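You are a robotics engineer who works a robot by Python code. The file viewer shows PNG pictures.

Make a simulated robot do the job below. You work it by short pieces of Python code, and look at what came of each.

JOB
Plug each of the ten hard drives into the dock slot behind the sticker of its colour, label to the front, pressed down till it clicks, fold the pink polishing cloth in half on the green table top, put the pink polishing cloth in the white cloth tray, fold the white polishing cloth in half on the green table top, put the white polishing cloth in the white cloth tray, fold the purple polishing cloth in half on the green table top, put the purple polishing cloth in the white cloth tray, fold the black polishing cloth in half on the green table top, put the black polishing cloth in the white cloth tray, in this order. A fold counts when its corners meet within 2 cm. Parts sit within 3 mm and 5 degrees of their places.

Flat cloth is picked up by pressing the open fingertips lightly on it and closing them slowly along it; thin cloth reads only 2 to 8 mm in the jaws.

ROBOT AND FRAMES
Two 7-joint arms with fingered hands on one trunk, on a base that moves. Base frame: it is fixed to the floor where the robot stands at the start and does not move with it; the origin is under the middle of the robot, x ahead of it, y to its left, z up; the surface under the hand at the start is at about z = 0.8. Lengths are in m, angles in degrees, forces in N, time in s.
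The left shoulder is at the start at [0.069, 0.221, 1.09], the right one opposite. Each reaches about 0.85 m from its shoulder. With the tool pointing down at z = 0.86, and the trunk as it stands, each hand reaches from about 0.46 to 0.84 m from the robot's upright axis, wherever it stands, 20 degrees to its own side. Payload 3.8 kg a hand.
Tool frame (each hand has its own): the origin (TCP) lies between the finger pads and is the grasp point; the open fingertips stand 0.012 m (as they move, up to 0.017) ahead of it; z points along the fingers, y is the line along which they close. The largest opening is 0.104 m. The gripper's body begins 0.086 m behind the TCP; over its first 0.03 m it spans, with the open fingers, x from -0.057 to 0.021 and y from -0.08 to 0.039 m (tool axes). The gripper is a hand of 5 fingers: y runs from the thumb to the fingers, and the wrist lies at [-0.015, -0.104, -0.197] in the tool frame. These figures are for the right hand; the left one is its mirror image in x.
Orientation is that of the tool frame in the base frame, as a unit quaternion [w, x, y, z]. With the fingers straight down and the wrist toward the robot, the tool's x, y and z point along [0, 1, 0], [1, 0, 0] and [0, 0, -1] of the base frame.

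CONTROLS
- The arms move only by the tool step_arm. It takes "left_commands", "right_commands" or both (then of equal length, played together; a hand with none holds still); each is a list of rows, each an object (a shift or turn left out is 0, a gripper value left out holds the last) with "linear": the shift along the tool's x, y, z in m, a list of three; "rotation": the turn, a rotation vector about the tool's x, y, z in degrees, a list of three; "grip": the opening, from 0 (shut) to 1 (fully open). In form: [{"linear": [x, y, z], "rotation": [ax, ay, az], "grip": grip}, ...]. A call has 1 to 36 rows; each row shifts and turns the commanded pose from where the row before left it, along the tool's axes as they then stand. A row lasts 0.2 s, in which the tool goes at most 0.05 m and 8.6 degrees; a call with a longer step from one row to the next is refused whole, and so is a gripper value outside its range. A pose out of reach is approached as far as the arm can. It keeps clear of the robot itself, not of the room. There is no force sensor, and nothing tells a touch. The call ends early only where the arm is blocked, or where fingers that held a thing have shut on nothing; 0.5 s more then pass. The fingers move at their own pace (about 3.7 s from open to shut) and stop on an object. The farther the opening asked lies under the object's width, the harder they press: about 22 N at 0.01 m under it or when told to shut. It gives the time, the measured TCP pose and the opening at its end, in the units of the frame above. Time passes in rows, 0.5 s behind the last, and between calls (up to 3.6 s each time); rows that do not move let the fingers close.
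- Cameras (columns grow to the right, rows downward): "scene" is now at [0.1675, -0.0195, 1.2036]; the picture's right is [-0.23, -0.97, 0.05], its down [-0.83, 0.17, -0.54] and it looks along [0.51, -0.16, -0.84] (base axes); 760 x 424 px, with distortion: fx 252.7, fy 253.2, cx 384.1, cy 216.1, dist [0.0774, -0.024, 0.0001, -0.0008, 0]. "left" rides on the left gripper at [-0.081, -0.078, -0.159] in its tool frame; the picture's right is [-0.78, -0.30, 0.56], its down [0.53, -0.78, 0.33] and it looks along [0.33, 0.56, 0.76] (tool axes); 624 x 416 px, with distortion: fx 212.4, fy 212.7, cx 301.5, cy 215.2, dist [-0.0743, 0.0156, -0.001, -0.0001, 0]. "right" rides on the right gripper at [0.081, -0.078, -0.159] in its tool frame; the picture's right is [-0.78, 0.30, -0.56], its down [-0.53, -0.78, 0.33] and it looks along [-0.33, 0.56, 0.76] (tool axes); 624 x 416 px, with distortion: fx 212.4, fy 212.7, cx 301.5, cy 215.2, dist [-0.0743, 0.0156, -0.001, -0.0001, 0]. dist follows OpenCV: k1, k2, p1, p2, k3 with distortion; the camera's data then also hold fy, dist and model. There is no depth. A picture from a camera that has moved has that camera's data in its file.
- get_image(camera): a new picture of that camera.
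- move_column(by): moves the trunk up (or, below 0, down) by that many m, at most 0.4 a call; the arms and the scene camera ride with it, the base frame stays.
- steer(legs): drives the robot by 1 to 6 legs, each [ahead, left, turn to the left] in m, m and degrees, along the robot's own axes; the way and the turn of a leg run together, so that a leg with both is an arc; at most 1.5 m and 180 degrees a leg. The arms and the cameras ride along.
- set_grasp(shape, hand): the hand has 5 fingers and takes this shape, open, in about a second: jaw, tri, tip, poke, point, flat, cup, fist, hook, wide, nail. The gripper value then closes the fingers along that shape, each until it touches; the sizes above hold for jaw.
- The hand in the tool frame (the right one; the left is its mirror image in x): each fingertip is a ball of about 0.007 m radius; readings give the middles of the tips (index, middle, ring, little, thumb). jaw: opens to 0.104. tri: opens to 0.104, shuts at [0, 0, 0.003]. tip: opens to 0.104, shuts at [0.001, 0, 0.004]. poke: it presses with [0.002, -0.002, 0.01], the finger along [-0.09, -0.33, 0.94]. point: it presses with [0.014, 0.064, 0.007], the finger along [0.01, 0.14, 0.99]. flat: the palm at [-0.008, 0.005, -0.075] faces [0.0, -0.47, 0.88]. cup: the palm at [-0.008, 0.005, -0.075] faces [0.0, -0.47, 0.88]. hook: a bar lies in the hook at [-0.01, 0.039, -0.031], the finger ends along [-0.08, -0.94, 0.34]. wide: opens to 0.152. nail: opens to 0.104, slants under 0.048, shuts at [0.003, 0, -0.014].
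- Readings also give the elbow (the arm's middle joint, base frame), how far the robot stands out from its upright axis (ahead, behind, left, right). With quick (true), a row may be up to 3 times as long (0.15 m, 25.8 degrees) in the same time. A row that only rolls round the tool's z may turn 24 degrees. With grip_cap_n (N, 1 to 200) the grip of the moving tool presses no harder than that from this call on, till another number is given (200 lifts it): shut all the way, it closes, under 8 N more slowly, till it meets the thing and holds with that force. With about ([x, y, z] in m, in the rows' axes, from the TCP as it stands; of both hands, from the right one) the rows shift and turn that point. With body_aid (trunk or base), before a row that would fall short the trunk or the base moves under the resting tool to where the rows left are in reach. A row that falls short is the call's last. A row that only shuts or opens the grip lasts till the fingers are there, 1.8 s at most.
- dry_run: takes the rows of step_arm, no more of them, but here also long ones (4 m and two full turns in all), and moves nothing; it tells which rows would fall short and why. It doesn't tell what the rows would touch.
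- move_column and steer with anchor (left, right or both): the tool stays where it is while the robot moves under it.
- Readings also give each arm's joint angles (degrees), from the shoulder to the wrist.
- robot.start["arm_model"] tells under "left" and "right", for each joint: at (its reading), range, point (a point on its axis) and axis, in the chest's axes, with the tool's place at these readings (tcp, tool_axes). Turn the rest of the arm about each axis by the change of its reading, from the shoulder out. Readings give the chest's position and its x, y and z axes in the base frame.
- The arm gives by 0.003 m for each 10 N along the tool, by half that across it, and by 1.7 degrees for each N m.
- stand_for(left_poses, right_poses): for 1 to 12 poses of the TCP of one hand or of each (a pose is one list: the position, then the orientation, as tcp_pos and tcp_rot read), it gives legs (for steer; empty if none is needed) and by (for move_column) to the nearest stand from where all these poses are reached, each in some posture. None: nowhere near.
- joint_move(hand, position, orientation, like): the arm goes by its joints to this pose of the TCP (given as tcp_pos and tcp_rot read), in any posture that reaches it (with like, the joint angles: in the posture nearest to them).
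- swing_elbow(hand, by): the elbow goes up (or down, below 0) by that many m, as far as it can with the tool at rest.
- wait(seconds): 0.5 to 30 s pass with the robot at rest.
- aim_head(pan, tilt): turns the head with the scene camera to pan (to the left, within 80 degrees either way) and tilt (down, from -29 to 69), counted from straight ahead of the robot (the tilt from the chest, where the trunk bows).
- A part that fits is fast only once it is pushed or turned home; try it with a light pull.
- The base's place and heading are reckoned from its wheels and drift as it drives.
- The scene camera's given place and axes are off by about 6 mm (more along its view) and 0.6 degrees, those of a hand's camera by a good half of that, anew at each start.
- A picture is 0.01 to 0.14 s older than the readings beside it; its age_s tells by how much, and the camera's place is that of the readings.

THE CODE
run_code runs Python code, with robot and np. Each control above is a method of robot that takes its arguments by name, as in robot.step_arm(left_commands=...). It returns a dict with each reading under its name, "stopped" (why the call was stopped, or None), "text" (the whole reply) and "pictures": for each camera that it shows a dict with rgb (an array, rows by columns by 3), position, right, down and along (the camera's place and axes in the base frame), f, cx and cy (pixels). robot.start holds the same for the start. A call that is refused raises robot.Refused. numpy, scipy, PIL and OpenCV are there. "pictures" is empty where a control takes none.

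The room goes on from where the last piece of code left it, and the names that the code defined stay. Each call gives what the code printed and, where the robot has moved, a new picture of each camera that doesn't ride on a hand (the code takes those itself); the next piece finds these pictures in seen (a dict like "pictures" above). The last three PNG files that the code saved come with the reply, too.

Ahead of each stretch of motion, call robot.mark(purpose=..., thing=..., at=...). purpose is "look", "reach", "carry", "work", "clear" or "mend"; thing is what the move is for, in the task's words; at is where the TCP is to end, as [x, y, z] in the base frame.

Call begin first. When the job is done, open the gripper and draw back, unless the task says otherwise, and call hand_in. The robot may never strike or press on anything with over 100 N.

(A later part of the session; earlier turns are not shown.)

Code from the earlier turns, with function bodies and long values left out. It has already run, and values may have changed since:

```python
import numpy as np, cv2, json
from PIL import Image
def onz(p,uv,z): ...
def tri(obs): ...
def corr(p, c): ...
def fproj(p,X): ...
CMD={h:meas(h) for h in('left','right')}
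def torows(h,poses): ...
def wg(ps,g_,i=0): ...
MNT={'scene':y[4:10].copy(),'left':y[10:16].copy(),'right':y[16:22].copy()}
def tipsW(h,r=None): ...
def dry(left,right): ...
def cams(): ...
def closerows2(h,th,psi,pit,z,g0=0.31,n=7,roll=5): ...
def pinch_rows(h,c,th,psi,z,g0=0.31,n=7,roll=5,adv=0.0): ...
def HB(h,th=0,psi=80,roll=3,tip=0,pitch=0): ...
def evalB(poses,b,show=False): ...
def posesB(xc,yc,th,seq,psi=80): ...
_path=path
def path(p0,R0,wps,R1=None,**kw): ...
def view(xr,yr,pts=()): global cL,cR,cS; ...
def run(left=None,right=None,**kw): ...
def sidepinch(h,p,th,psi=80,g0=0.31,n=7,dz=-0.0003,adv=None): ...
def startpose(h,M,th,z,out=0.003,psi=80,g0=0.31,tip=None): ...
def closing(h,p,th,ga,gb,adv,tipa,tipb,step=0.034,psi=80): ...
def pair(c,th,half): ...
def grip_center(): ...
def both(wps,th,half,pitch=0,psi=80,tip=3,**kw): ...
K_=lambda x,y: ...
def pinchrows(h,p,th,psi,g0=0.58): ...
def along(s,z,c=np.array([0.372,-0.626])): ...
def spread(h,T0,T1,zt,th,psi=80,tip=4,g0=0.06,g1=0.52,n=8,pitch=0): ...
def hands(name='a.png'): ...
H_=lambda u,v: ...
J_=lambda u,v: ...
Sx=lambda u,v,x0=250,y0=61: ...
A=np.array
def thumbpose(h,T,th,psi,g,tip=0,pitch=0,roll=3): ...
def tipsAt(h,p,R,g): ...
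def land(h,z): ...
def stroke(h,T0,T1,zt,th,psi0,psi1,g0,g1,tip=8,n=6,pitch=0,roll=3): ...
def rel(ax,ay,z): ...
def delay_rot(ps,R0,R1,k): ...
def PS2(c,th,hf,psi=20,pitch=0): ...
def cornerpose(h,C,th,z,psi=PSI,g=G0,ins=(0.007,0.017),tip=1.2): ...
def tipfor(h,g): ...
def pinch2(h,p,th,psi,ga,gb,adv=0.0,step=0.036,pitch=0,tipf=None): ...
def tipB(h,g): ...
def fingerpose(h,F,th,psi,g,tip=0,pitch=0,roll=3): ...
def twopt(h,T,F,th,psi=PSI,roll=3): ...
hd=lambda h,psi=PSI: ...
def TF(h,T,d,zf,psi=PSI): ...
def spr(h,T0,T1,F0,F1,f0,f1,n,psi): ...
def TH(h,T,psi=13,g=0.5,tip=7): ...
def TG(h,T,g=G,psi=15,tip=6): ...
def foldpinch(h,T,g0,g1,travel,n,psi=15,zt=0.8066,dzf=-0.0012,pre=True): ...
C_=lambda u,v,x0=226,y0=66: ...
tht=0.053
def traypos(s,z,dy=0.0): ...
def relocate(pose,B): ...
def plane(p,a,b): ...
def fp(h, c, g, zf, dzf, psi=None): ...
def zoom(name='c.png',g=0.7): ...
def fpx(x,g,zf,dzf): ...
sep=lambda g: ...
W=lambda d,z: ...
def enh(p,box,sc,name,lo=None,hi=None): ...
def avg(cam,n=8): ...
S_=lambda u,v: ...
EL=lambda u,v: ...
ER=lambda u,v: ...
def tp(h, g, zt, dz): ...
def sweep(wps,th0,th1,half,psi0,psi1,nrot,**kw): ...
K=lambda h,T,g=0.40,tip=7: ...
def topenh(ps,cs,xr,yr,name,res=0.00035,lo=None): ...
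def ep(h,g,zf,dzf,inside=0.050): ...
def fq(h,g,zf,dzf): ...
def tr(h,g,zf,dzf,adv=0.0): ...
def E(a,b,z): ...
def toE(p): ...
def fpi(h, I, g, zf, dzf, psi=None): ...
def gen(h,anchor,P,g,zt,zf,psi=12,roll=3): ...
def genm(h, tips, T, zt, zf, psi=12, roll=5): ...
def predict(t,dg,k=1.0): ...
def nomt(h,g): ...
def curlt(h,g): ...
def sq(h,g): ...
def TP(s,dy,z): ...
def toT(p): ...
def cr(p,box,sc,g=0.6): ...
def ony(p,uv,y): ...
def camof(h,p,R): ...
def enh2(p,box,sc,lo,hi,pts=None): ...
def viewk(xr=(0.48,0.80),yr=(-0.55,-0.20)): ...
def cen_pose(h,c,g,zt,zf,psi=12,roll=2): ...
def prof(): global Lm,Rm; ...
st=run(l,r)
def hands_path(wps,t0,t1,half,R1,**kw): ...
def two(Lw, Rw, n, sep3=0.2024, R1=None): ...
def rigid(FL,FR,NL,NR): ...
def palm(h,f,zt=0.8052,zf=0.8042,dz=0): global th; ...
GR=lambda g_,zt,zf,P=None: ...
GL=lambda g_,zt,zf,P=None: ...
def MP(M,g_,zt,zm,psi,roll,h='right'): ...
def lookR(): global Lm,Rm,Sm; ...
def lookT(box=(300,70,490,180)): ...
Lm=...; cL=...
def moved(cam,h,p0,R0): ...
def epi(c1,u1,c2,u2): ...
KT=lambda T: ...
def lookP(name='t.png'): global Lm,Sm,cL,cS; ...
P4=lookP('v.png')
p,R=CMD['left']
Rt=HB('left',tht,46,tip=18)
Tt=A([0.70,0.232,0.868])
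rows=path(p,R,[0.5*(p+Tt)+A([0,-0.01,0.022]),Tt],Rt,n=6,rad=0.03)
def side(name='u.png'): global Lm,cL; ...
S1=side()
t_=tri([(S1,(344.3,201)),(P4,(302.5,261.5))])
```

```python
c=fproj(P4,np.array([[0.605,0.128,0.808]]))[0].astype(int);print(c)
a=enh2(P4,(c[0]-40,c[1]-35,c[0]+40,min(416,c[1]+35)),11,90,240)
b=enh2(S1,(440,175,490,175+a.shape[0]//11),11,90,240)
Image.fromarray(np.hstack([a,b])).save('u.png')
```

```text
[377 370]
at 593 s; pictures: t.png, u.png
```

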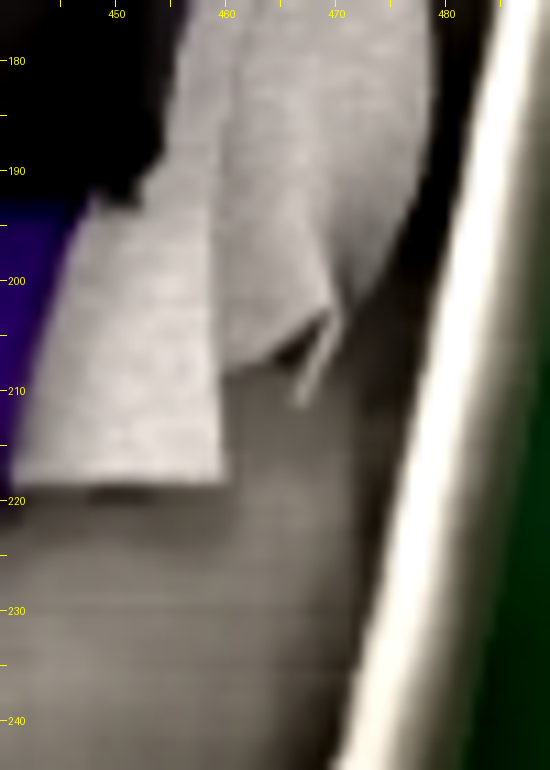

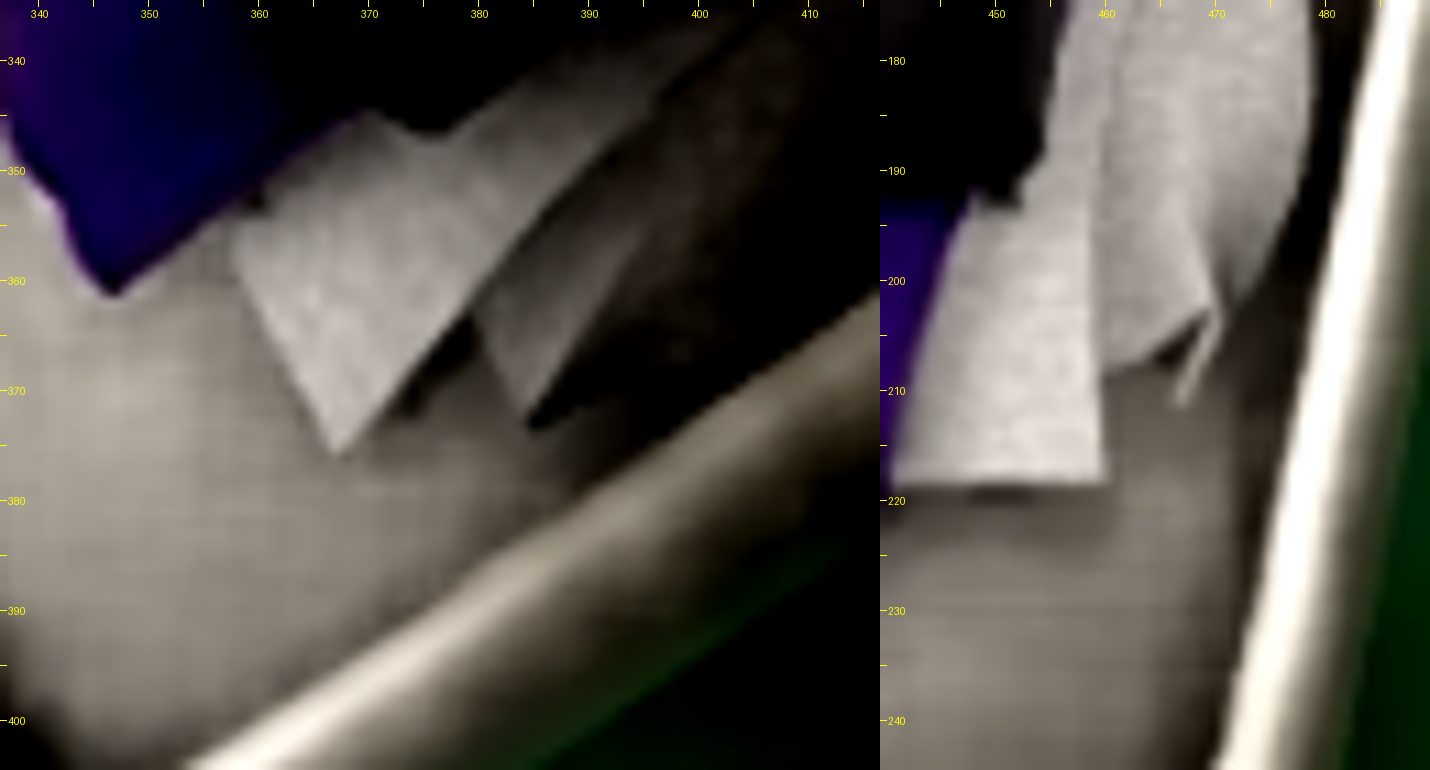

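```python
a=tri([(S1,(460,218.5)),(P4,(367.3,376.5))]);print(a,epi(S1,(460,218.5),P4,(367.3,376.5)))
for v in [(466.5,211.5),(470.5,203)]:
    b=tri([(S1,v),(P4,(384.5,373.5))]);print(b,epi(S1,v,P4,(384.5,373.5)),np.linalg.norm(a[0]-b[0]))
```

```text
(array([0.60602568, 0.1371982 , 0.80688469]), [array([1. , 0.3]), array([-0.6, -1.2])]) -1.6
(array([0.60366221, 0.12576156, 0.80226593]), [array([1.3, 0.3]), array([-0.9, -1.6])]) -2.1 0.012558493172487537
(array([0.6005839 , 0.12318734, 0.81221737]), [array([0.9, 0.2]), array([-0.6, -1. ])]) -1.3 0.01594849948422694
at 593 s; pictures: none, as the robot has not moved
```

```python
th=tht
IR=lambda g_,zt,zf,P=(0.641,0.138):gen('left','thumb',P,g_,zt,zf,psi=3,roll=0)
q0=IR(0.15,0.8108,0.8130)
for g_ in (0.15,0.6):
    p,R,_=IR(g_,0.8108,0.8130);print((nomt('left',g_)@R.T+p).round(3).tolist())
p,R,_=q0
rows=wg(path(*CMD['left'],[p+A([0.01,0.03,0.062]),p+A([0,0,0.04])],R,n=10,rad=0.02),0.15)
rows+=[(p+A([0,0,z]),R) for z in (0.022,0.009,0.003,0.0)]
print([round(float(q[0][2]),3) for q in rows])
t=robot.dry_run(left_commands=torows('left',rows+[IR(0.6,0.8108,0.813)]))['text'];print(t.split('\n')[0])
if t.startswith('every'):
    robot.mark(purpose='mend',thing='purple polishing cloth',at=list(p))
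    r=run(rows[:11],None);print(r['stopped'],tipsW('left').round(4),st['left_opening'])
    P5=lookP('v.png')
```

```text
[[0.671, 0.132, 0.813], [0.671, 0.149, 0.814], [0.671, 0.167, 0.817], [0.672, 0.18, 0.829], [0.641, 0.138, 0.811]]
[[0.718, 0.132, 0.813], [0.718, 0.149, 0.814], [0.718, 0.167, 0.817], [0.719, 0.18, 0.829], [0.641, 0.138, 0.81]]
[0.868, 0.869, 0.871, 0.873, 0.875, 0.874, 0.867, 0.861, 0.857, 0.855, 0.837, 0.824, 0.818, 0.815]
every row is in reach
left t 595.2 at [0.6559 0.1374 0.8384] meas-cmd mm [-0.5 -0.6  1. ] deg [-0.3  0.   0.1] open 0.0154 q [103.9, 33.4, -103.0, 88.0, 51.4, -54.5, 68.1]
None [[0.6721 0.1313 0.8366]
 [0.6713 0.1487 0.8361]
 [0.6704 0.1652 0.8389]
 [0.6708 0.1808 0.8518]
 [0.6404 0.1375 0.8331]] 0.0154
at 595 s; pictures: scene, t.png, b.png, v.png
```

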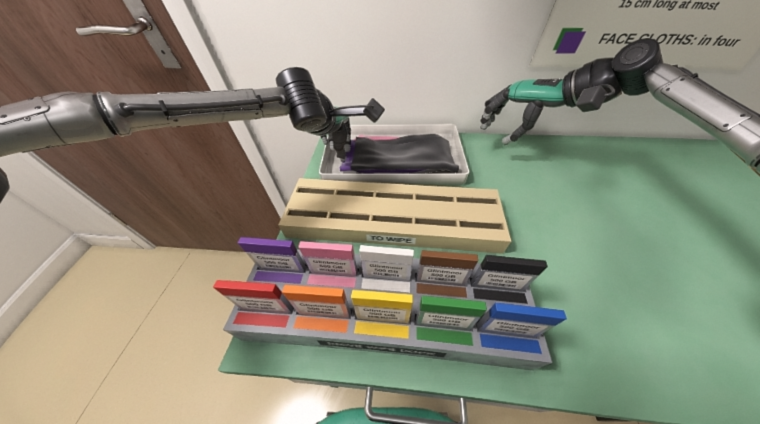

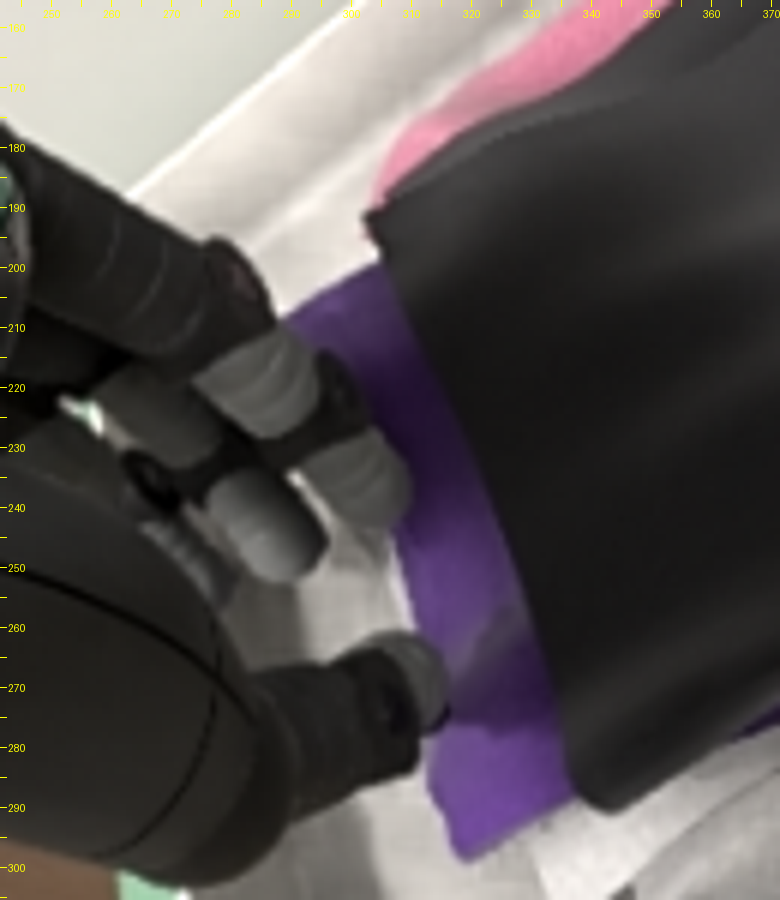

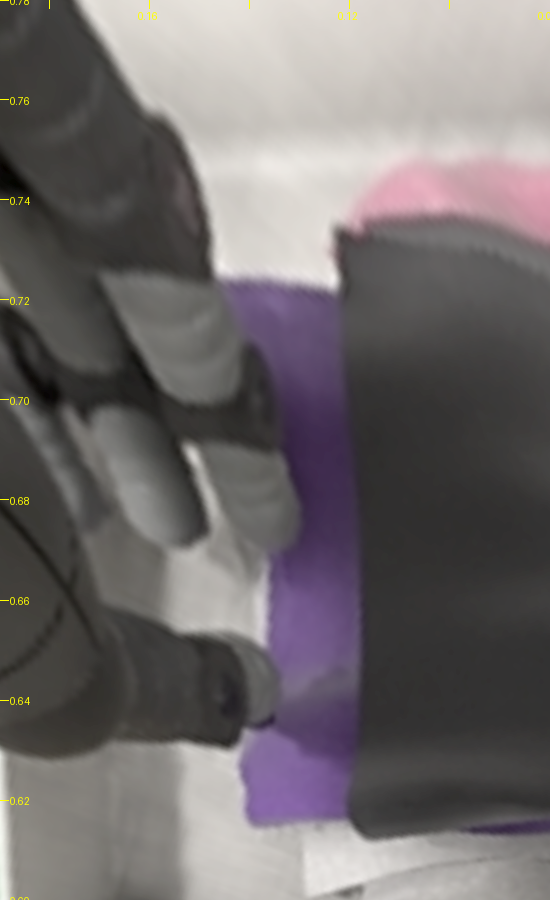

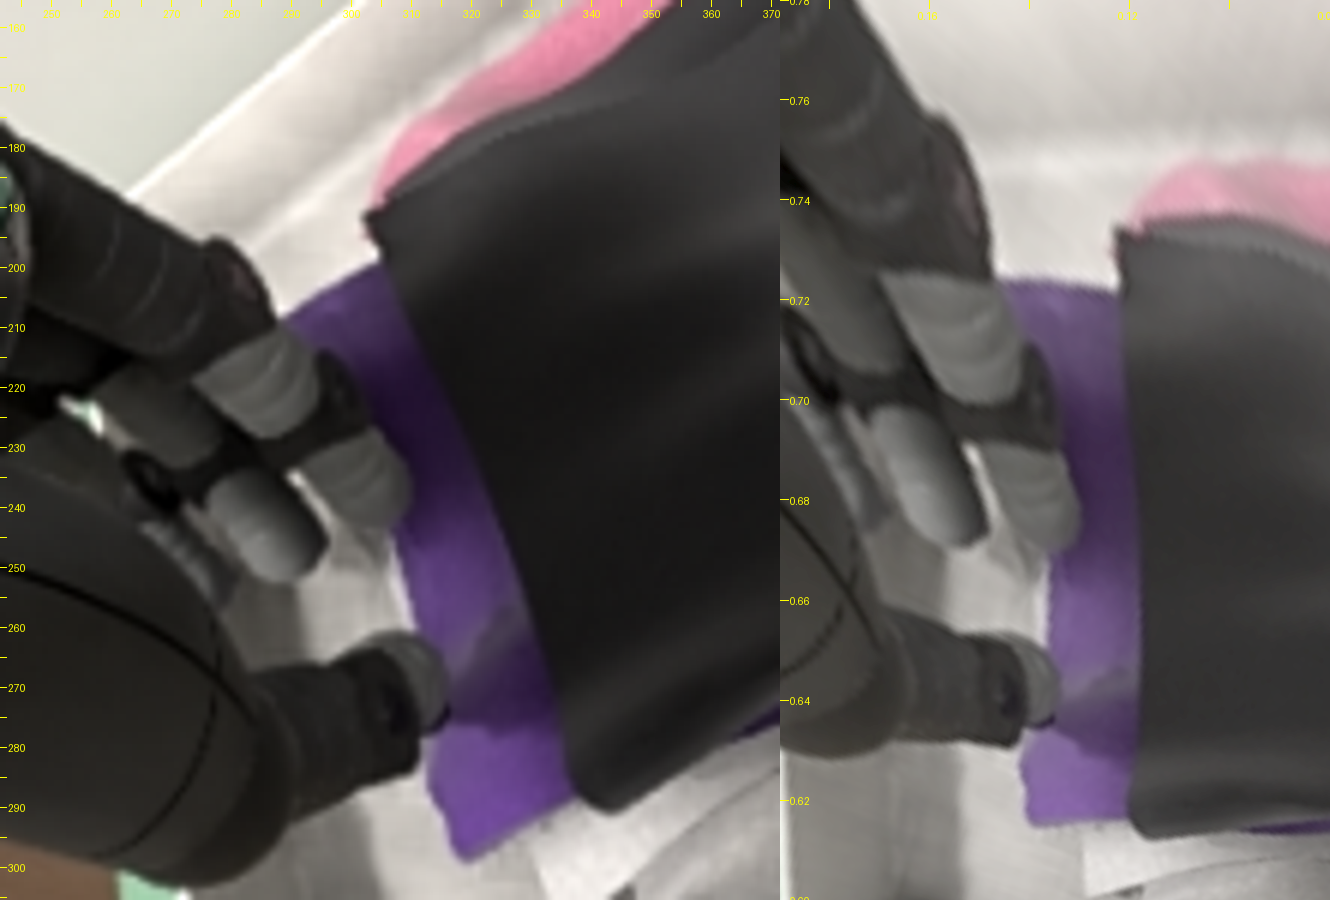

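```python
Pq=(0.641,0.1368)
p,R,_=IR(0.15,0.8108,0.8135,Pq)
rows=[(p+A([0,0,z]),R) for z in (0.010,0.003,0.0)]
r=run(rows,None);print(tipsW('left').round(4))
rows=[IR(g_,0.8108,zf,Pq) for g_,zf in ((0.20,0.8135),(0.25,0.8135),(0.30,0.8133),(0.35,0.8131),(0.40,0.8129),(0.45,0.8127))]
r=run(rows,None);print(tipsW('left').round(4))
P6=lookP('v.png')
```

```text
left t 596.0 at [0.6564 0.136  0.8183] meas-cmd mm [ 0.1 -0.8  2.6] deg [-0.2 -0.   0. ] open 0.0155 q [102.3, 32.7, -104.9, 87.4, 47.7, -52.4, 71.3]
[[0.6727 0.1299 0.8167]
 [0.6719 0.1473 0.8163]
 [0.671  0.1638 0.8191]
 [0.6712 0.1794 0.8321]
 [0.641  0.1362 0.8128]]
left t 597.8 at [0.6713 0.1363 0.8172] meas-cmd mm [-0.9 -0.5  1.9] deg [-0.2 -0.2  0. ] open 0.0504 q [102.0, 29.0, -103.6, 79.2, 56.2, -52.2, 63.0]
[[0.7034 0.1301 0.8151]
 [0.7015 0.1468 0.8149]
 [0.7028 0.1644 0.8184]
 [0.7038 0.1793 0.8308]
 [0.6354 0.136  0.8119]]
at 598 s; pictures: scene, t.png, b.png, v.png
```

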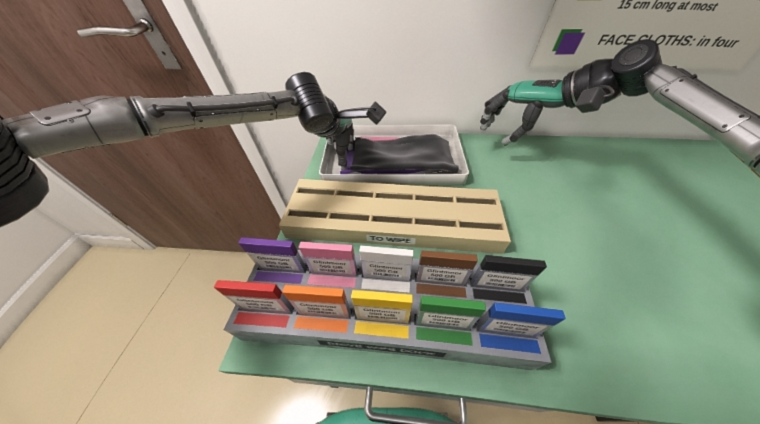

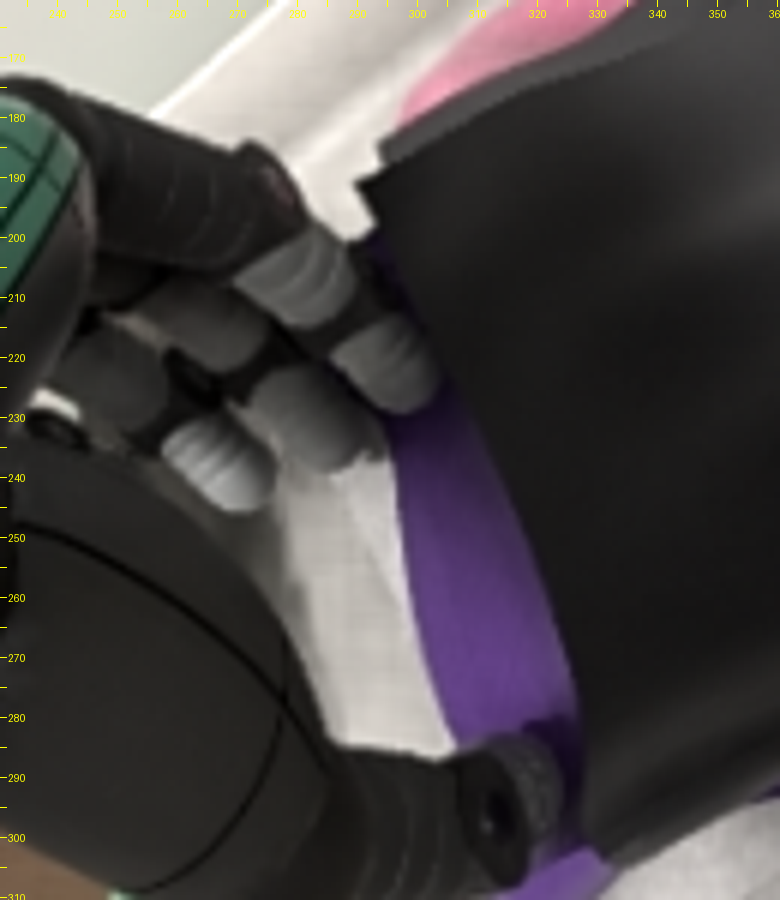

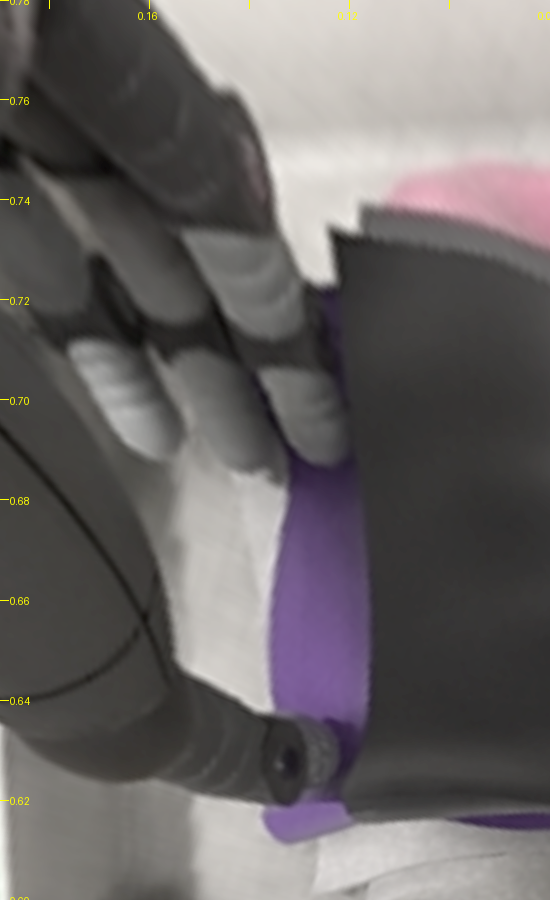

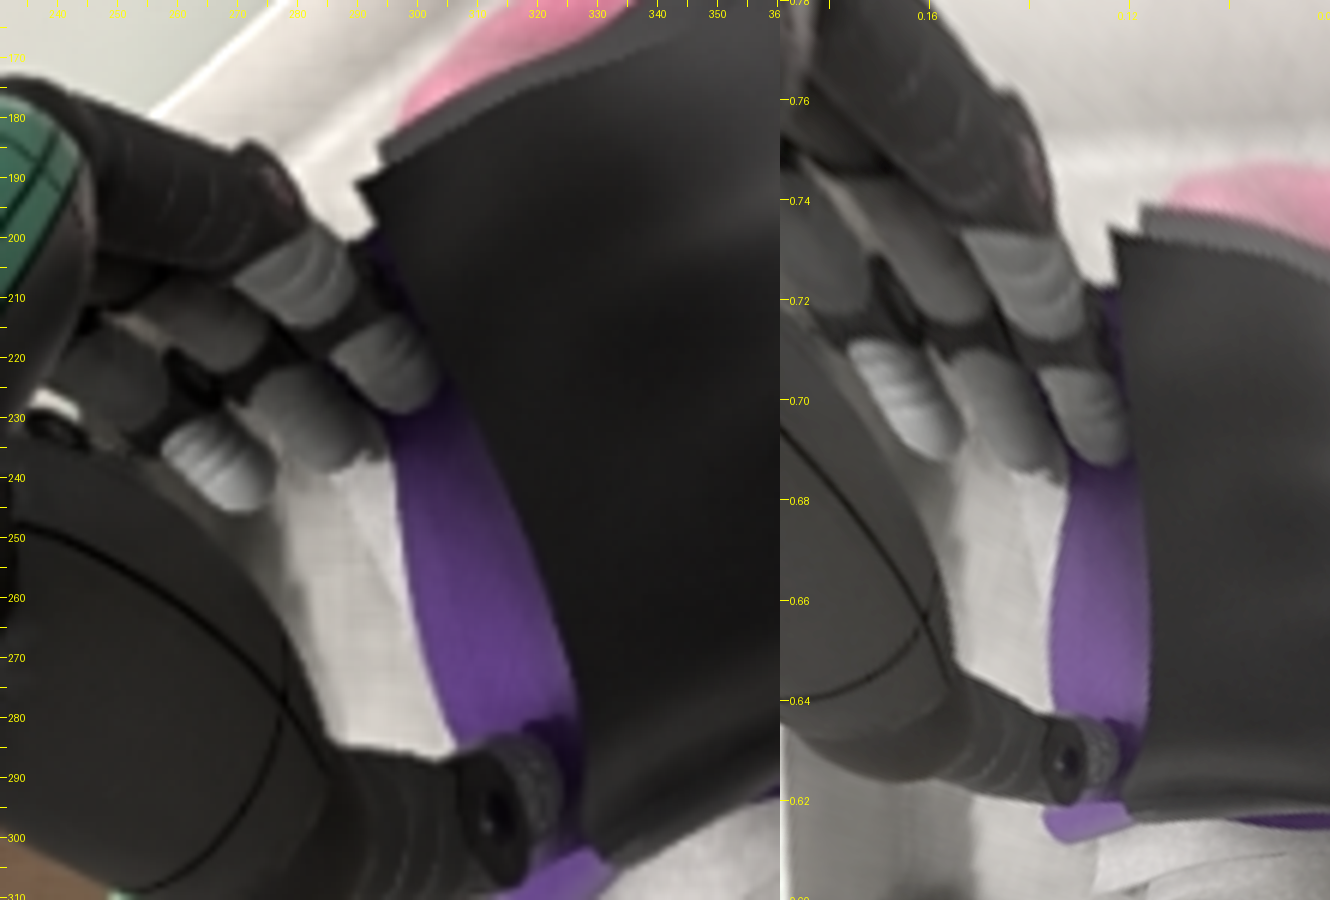

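```python
import inspect
c_mid=lookP('t.png')
print(np.round(tipsW('left'),4))
```

```text
[[0.7034 0.1301 0.8151]
 [0.7015 0.1468 0.8149]
 [0.7028 0.1644 0.8184]
 [0.7038 0.1793 0.8308]
 [0.6354 0.136  0.8119]]
at 598 s; pictures: b.png, t.png
```

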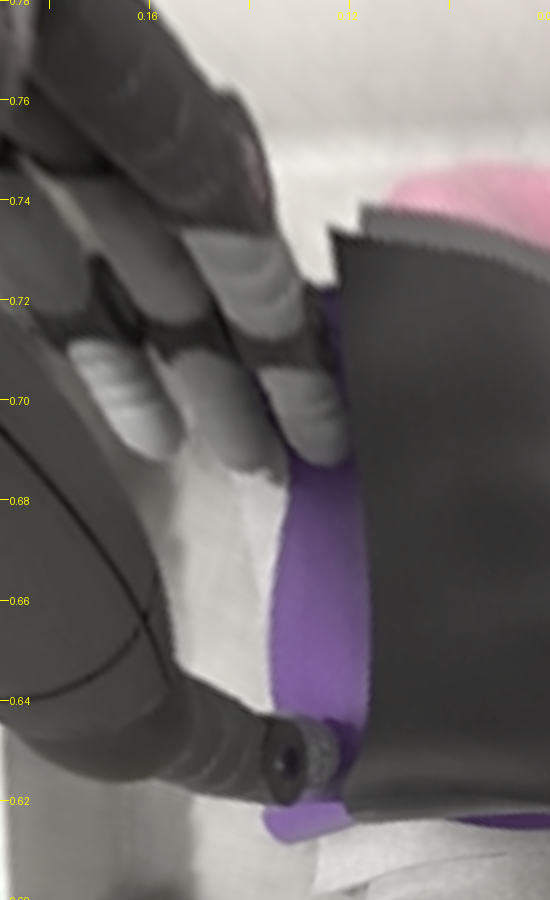

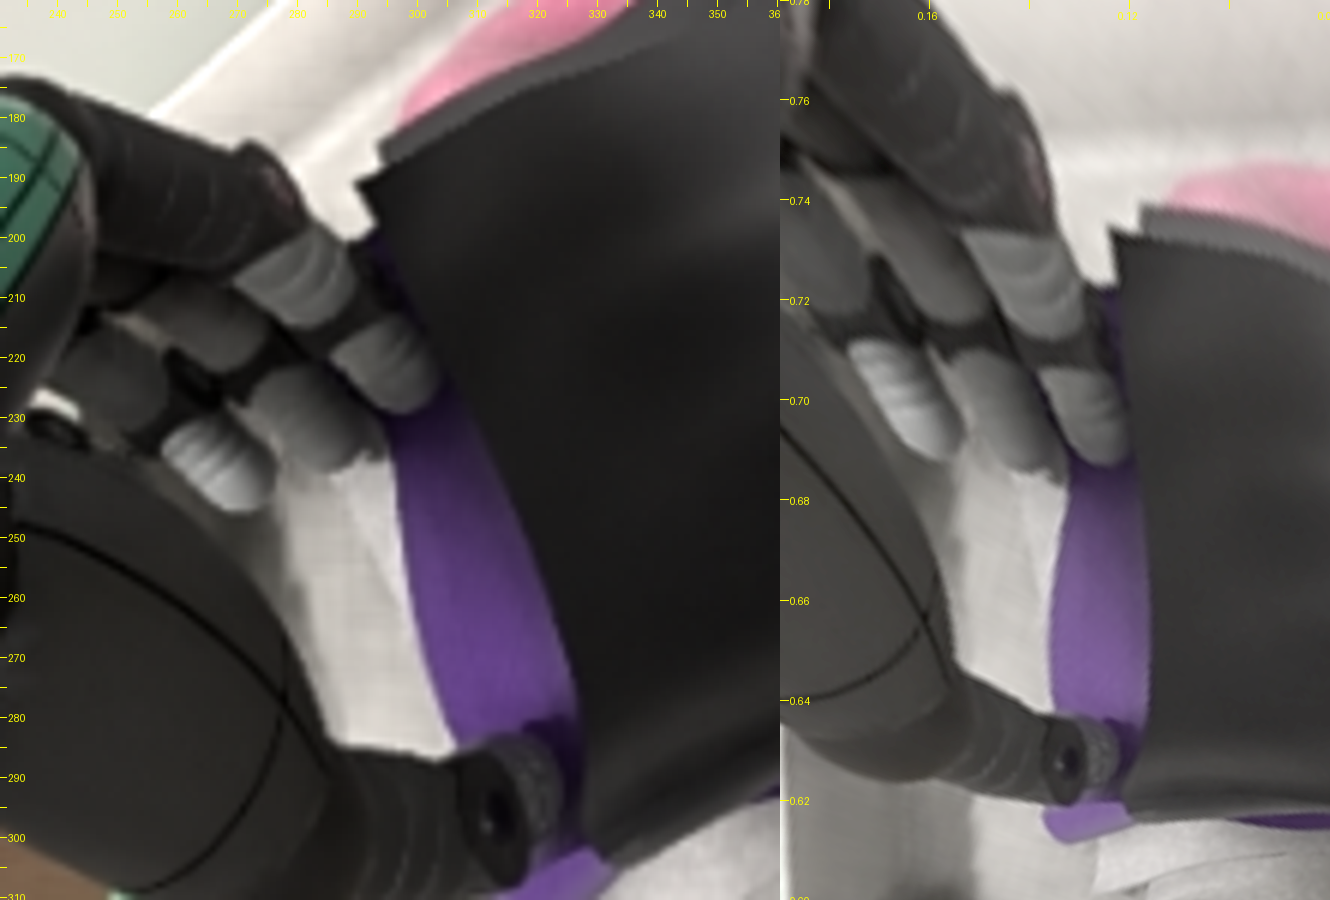

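```python
print(Pq)
rows=[IR(g_,0.8108,0.8127,Pq) for g_ in (0.48,0.51,0.54,0.57)]
for r_ in rows: print(np.round(r_[0],4))
robot.mark(purpose='work',thing='purple polishing cloth',at=[float(x) for x in rows[-1][0]])
r=run(left=rows+[rows[-1]])
print(r['stopped'],np.round(tipsW('left'),4))
c_mid=lookP('t.png')
```

```text
(0.641, 0.1368)
[0.6737 0.1368 0.8153]
[0.6753 0.1368 0.8153]
[0.6769 0.1368 0.8153]
[0.6784 0.1368 0.8153]
left t 599.3 at [0.6782 0.1363 0.817 ] meas-cmd mm [-0.2 -0.5  1.7] deg [-0.2 -0.1 -0. ] open 0.066 q [101.7, 27.7, -103.1, 76.4, 58.0, -51.9, 60.7]
None [[0.7174 0.1309 0.8144]
 [0.7151 0.1467 0.8149]
 [0.7155 0.1654 0.8192]
 [0.7164 0.1794 0.8311]
 [0.6399 0.1365 0.8107]]
at 599 s; pictures: scene, b.png, t.png
```

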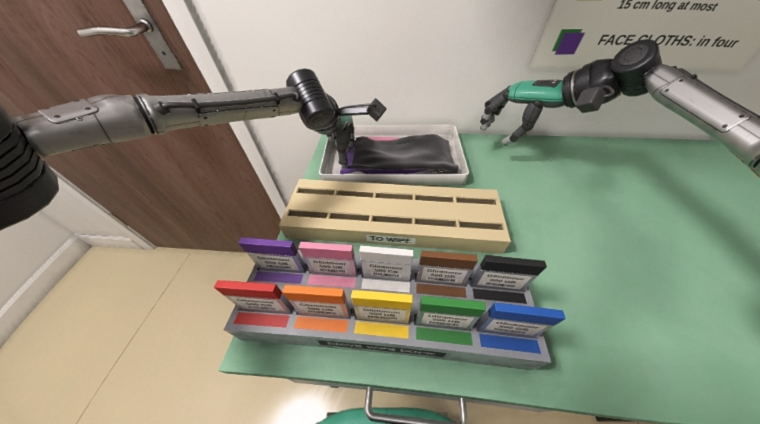

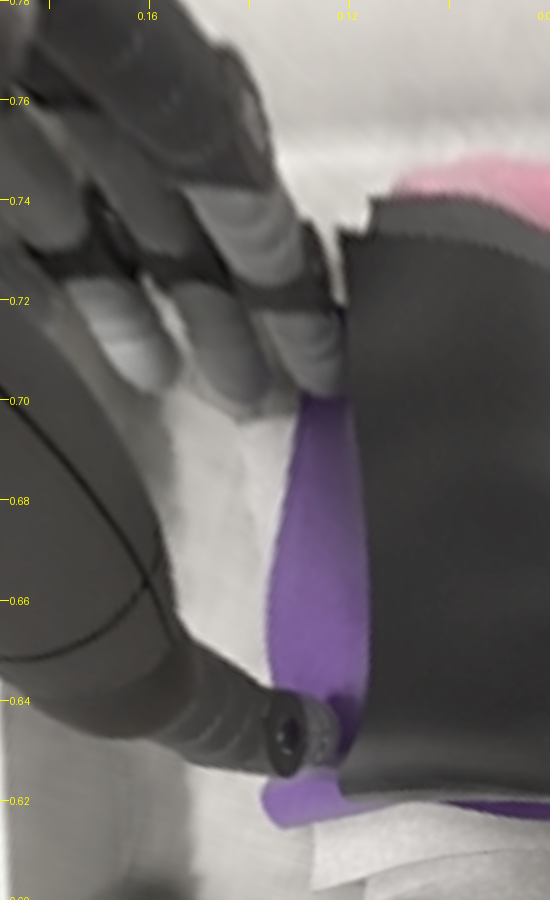

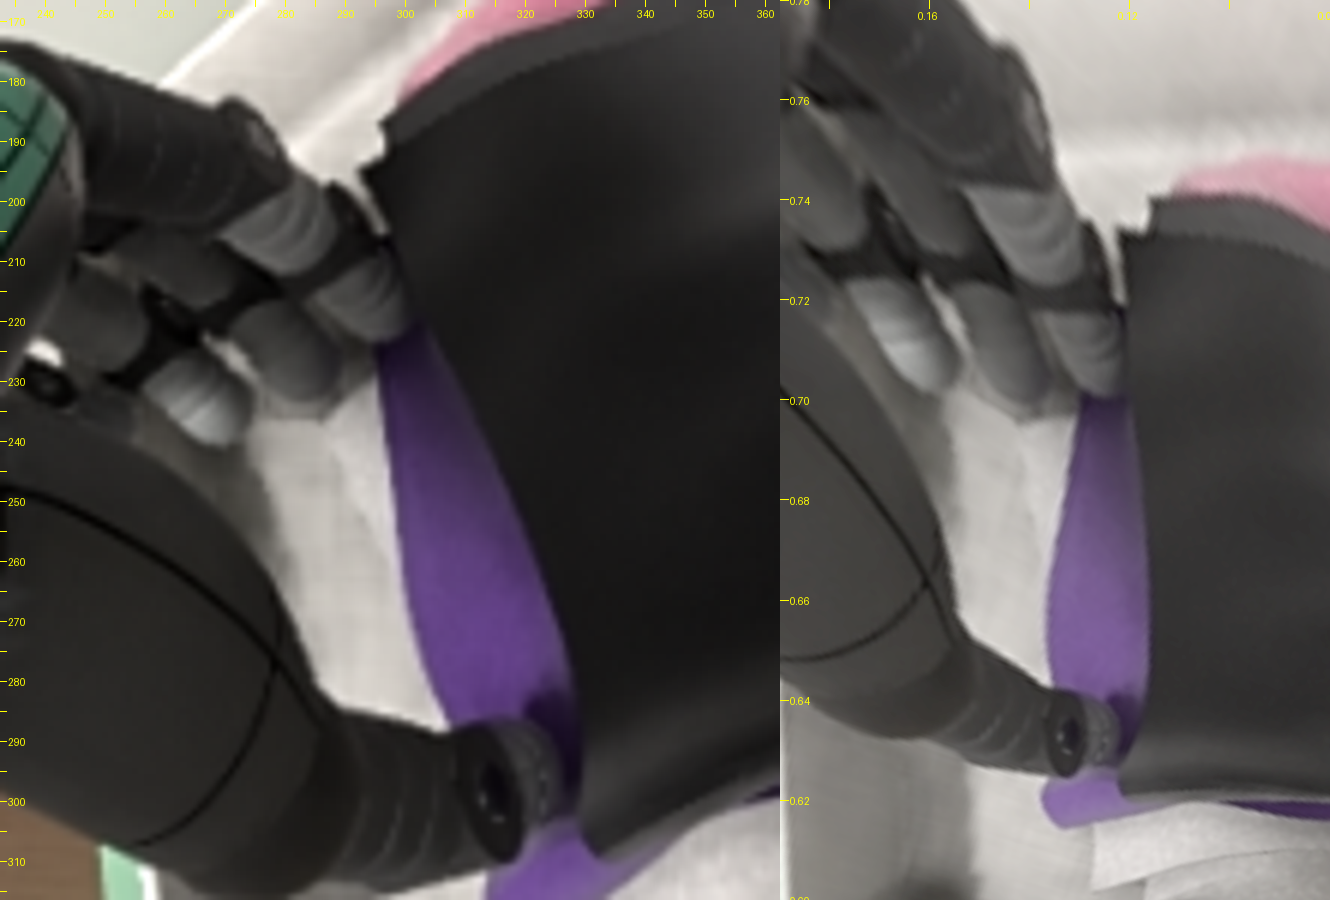

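```python
p,R=CMD['left']
rows=[(p+A([0,0,dz]),R) for dz in (0.004,0.010,0.02,0.035,0.05)]
robot.mark(purpose='clear',thing='purple polishing cloth',at=[float(x) for x in rows[-1][0]])
r=run(left=rows)
cT=lookP('t.png')
```

```text
left t 600.8 at [0.677  0.1363 0.8665] meas-cmd mm [-1.4 -0.5  1.2] deg [-0.2 -0.1 -0. ] open 0.058 q [106.9, 29.0, -102.0, 78.8, 62.7, -55.7, 58.2]
at 601 s; pictures: scene, b.png, t.png
```

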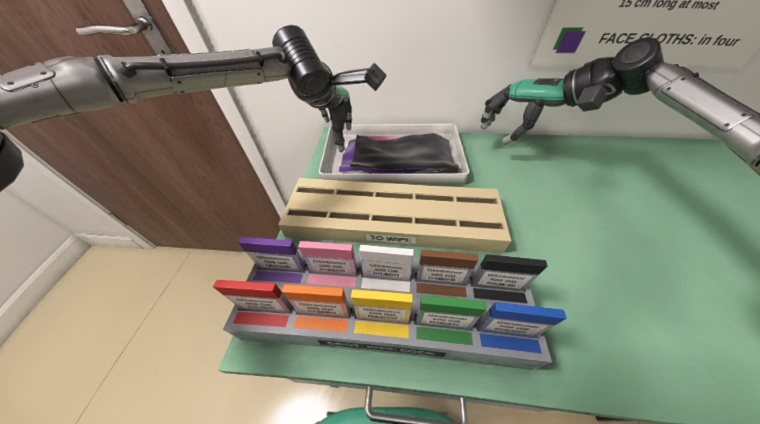

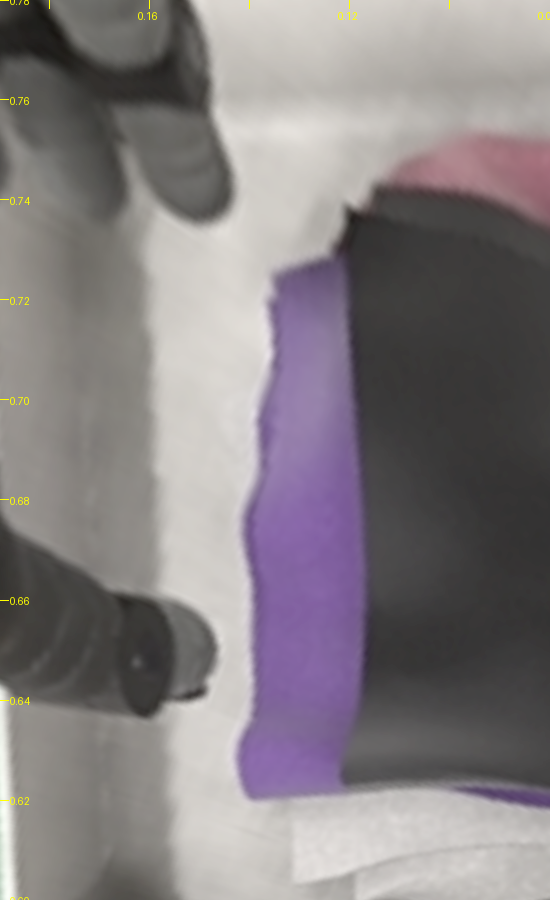

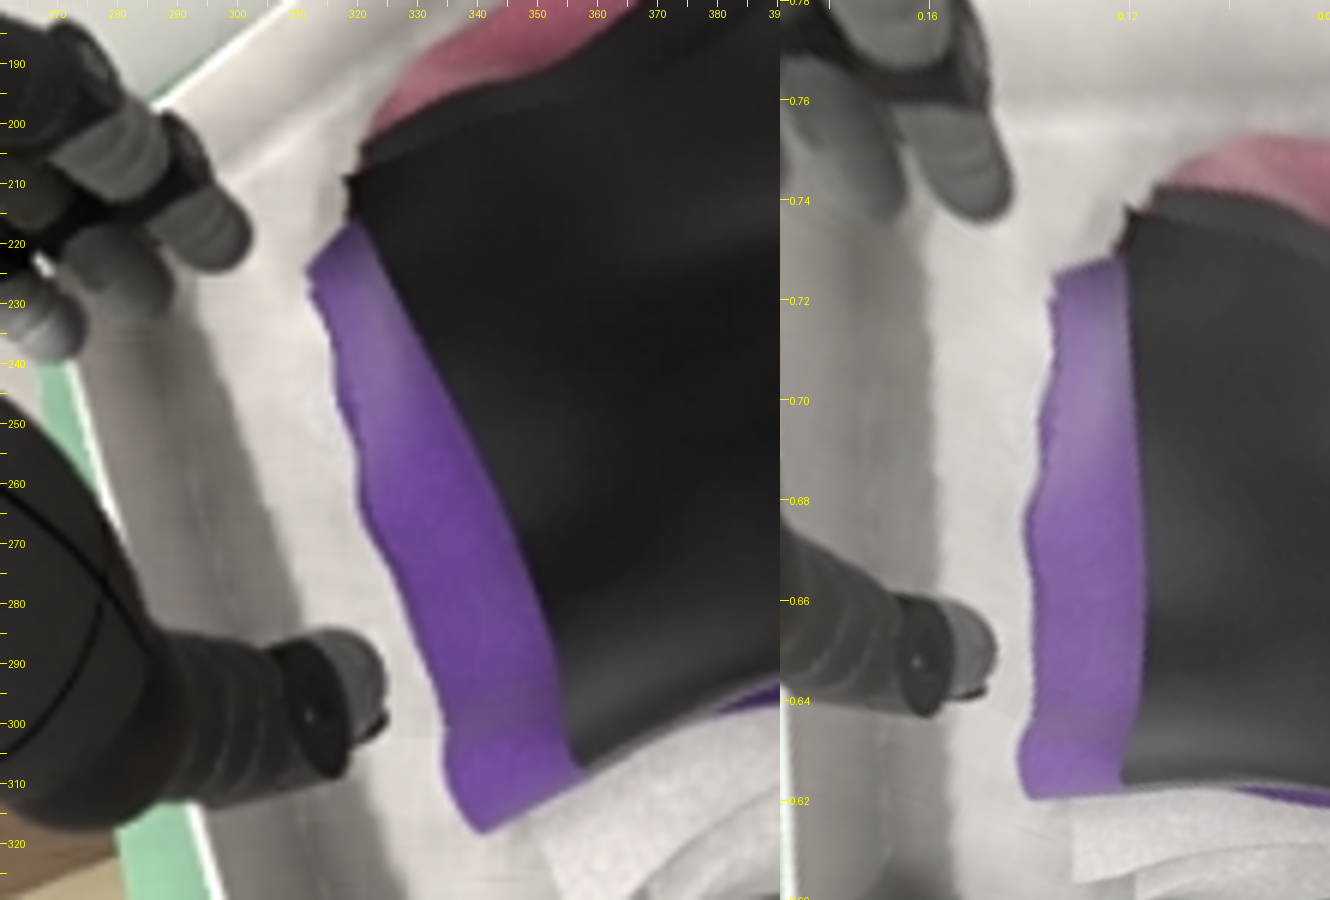

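```python
LmT=avg('left',20);cT=corr(LmT,MNT['left'])
Image.fromarray(enh2(LmT,(298,195,338,250),22,5,230)).save('u.png')
print(cT['position'])
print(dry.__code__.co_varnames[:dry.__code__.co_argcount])
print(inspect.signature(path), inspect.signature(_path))
```

```text
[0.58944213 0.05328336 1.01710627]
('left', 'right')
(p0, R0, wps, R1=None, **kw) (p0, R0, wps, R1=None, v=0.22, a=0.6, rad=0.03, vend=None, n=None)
at 601 s; pictures: t.png, u.png
```

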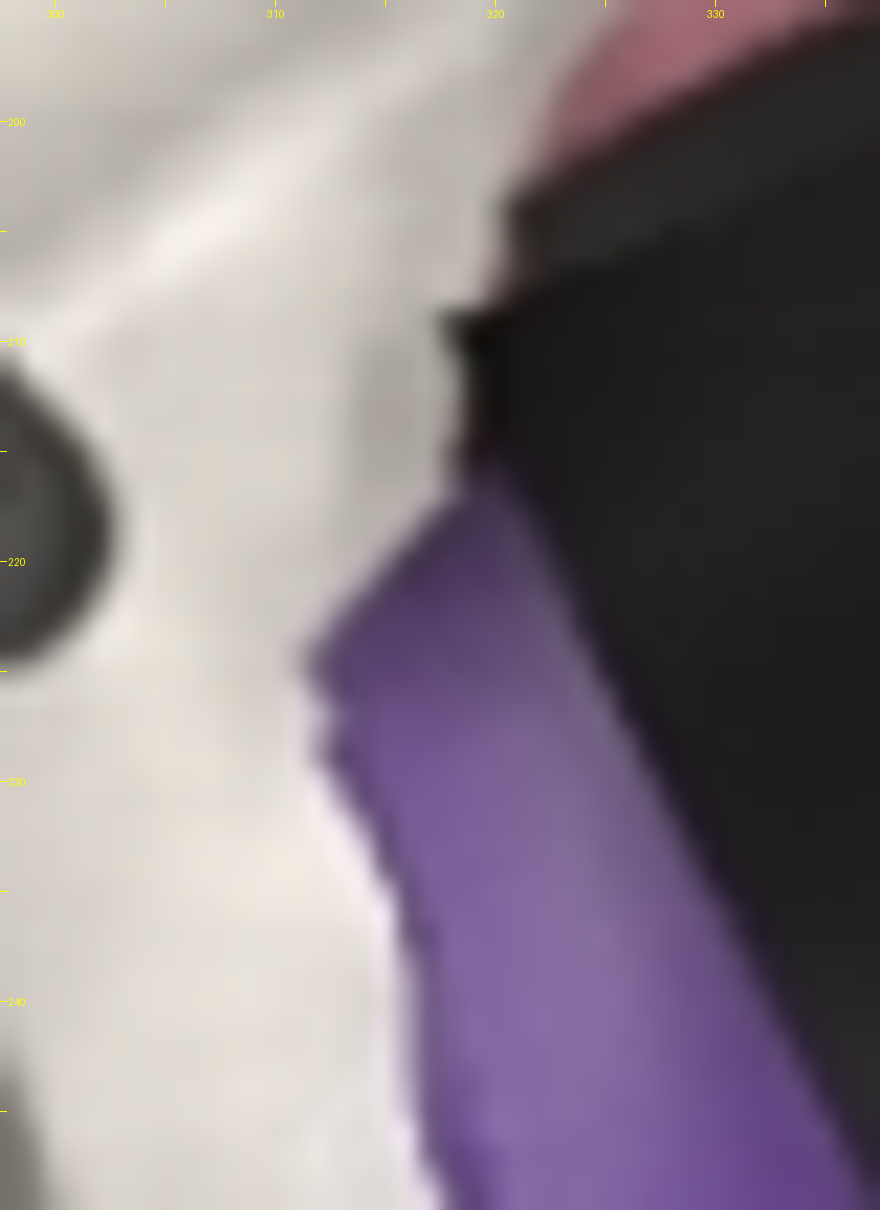

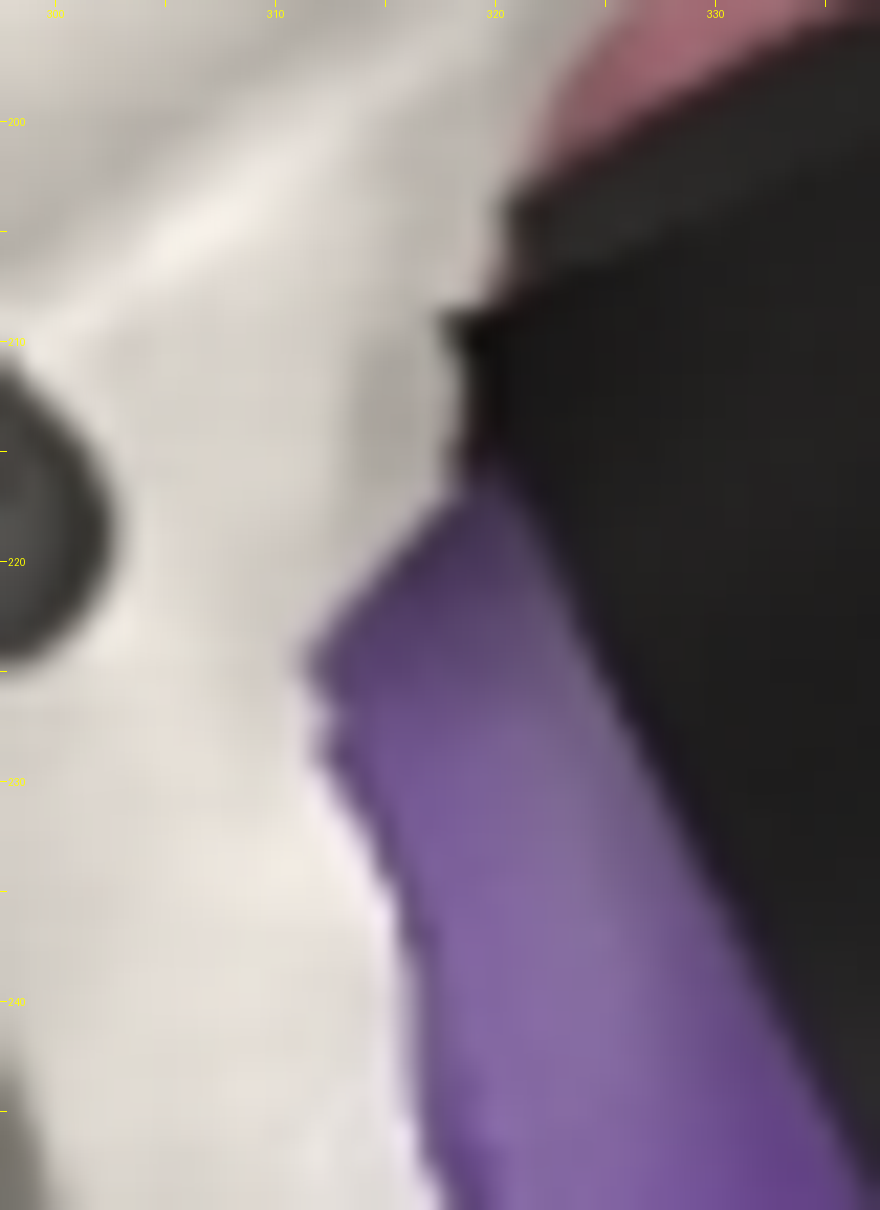

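```python
p,R=CMD['left']
R1=HB('left',tht,46,tip=18)
rows=path(p,R,[A([0.688,0.185,0.882]),A([0.70,0.232,0.868])],R1)
print(len(rows))
robot.mark(purpose='clear',thing='purple polishing cloth',at=[0.70,0.232,0.868])
r=run(left=rows)
cSd=side('u.png')
```

```text
8
left t 602.9 at [0.6995 0.2318 0.8692] meas-cmd mm [-0.5 -0.2  1.2] deg [-0.2 -0.4  0. ] open 0.0582 q [88.2, 41.2, -76.5, 60.6, 116.6, -44.0, -44.6]
at 603 s; pictures: scene, t.png, u.png
```

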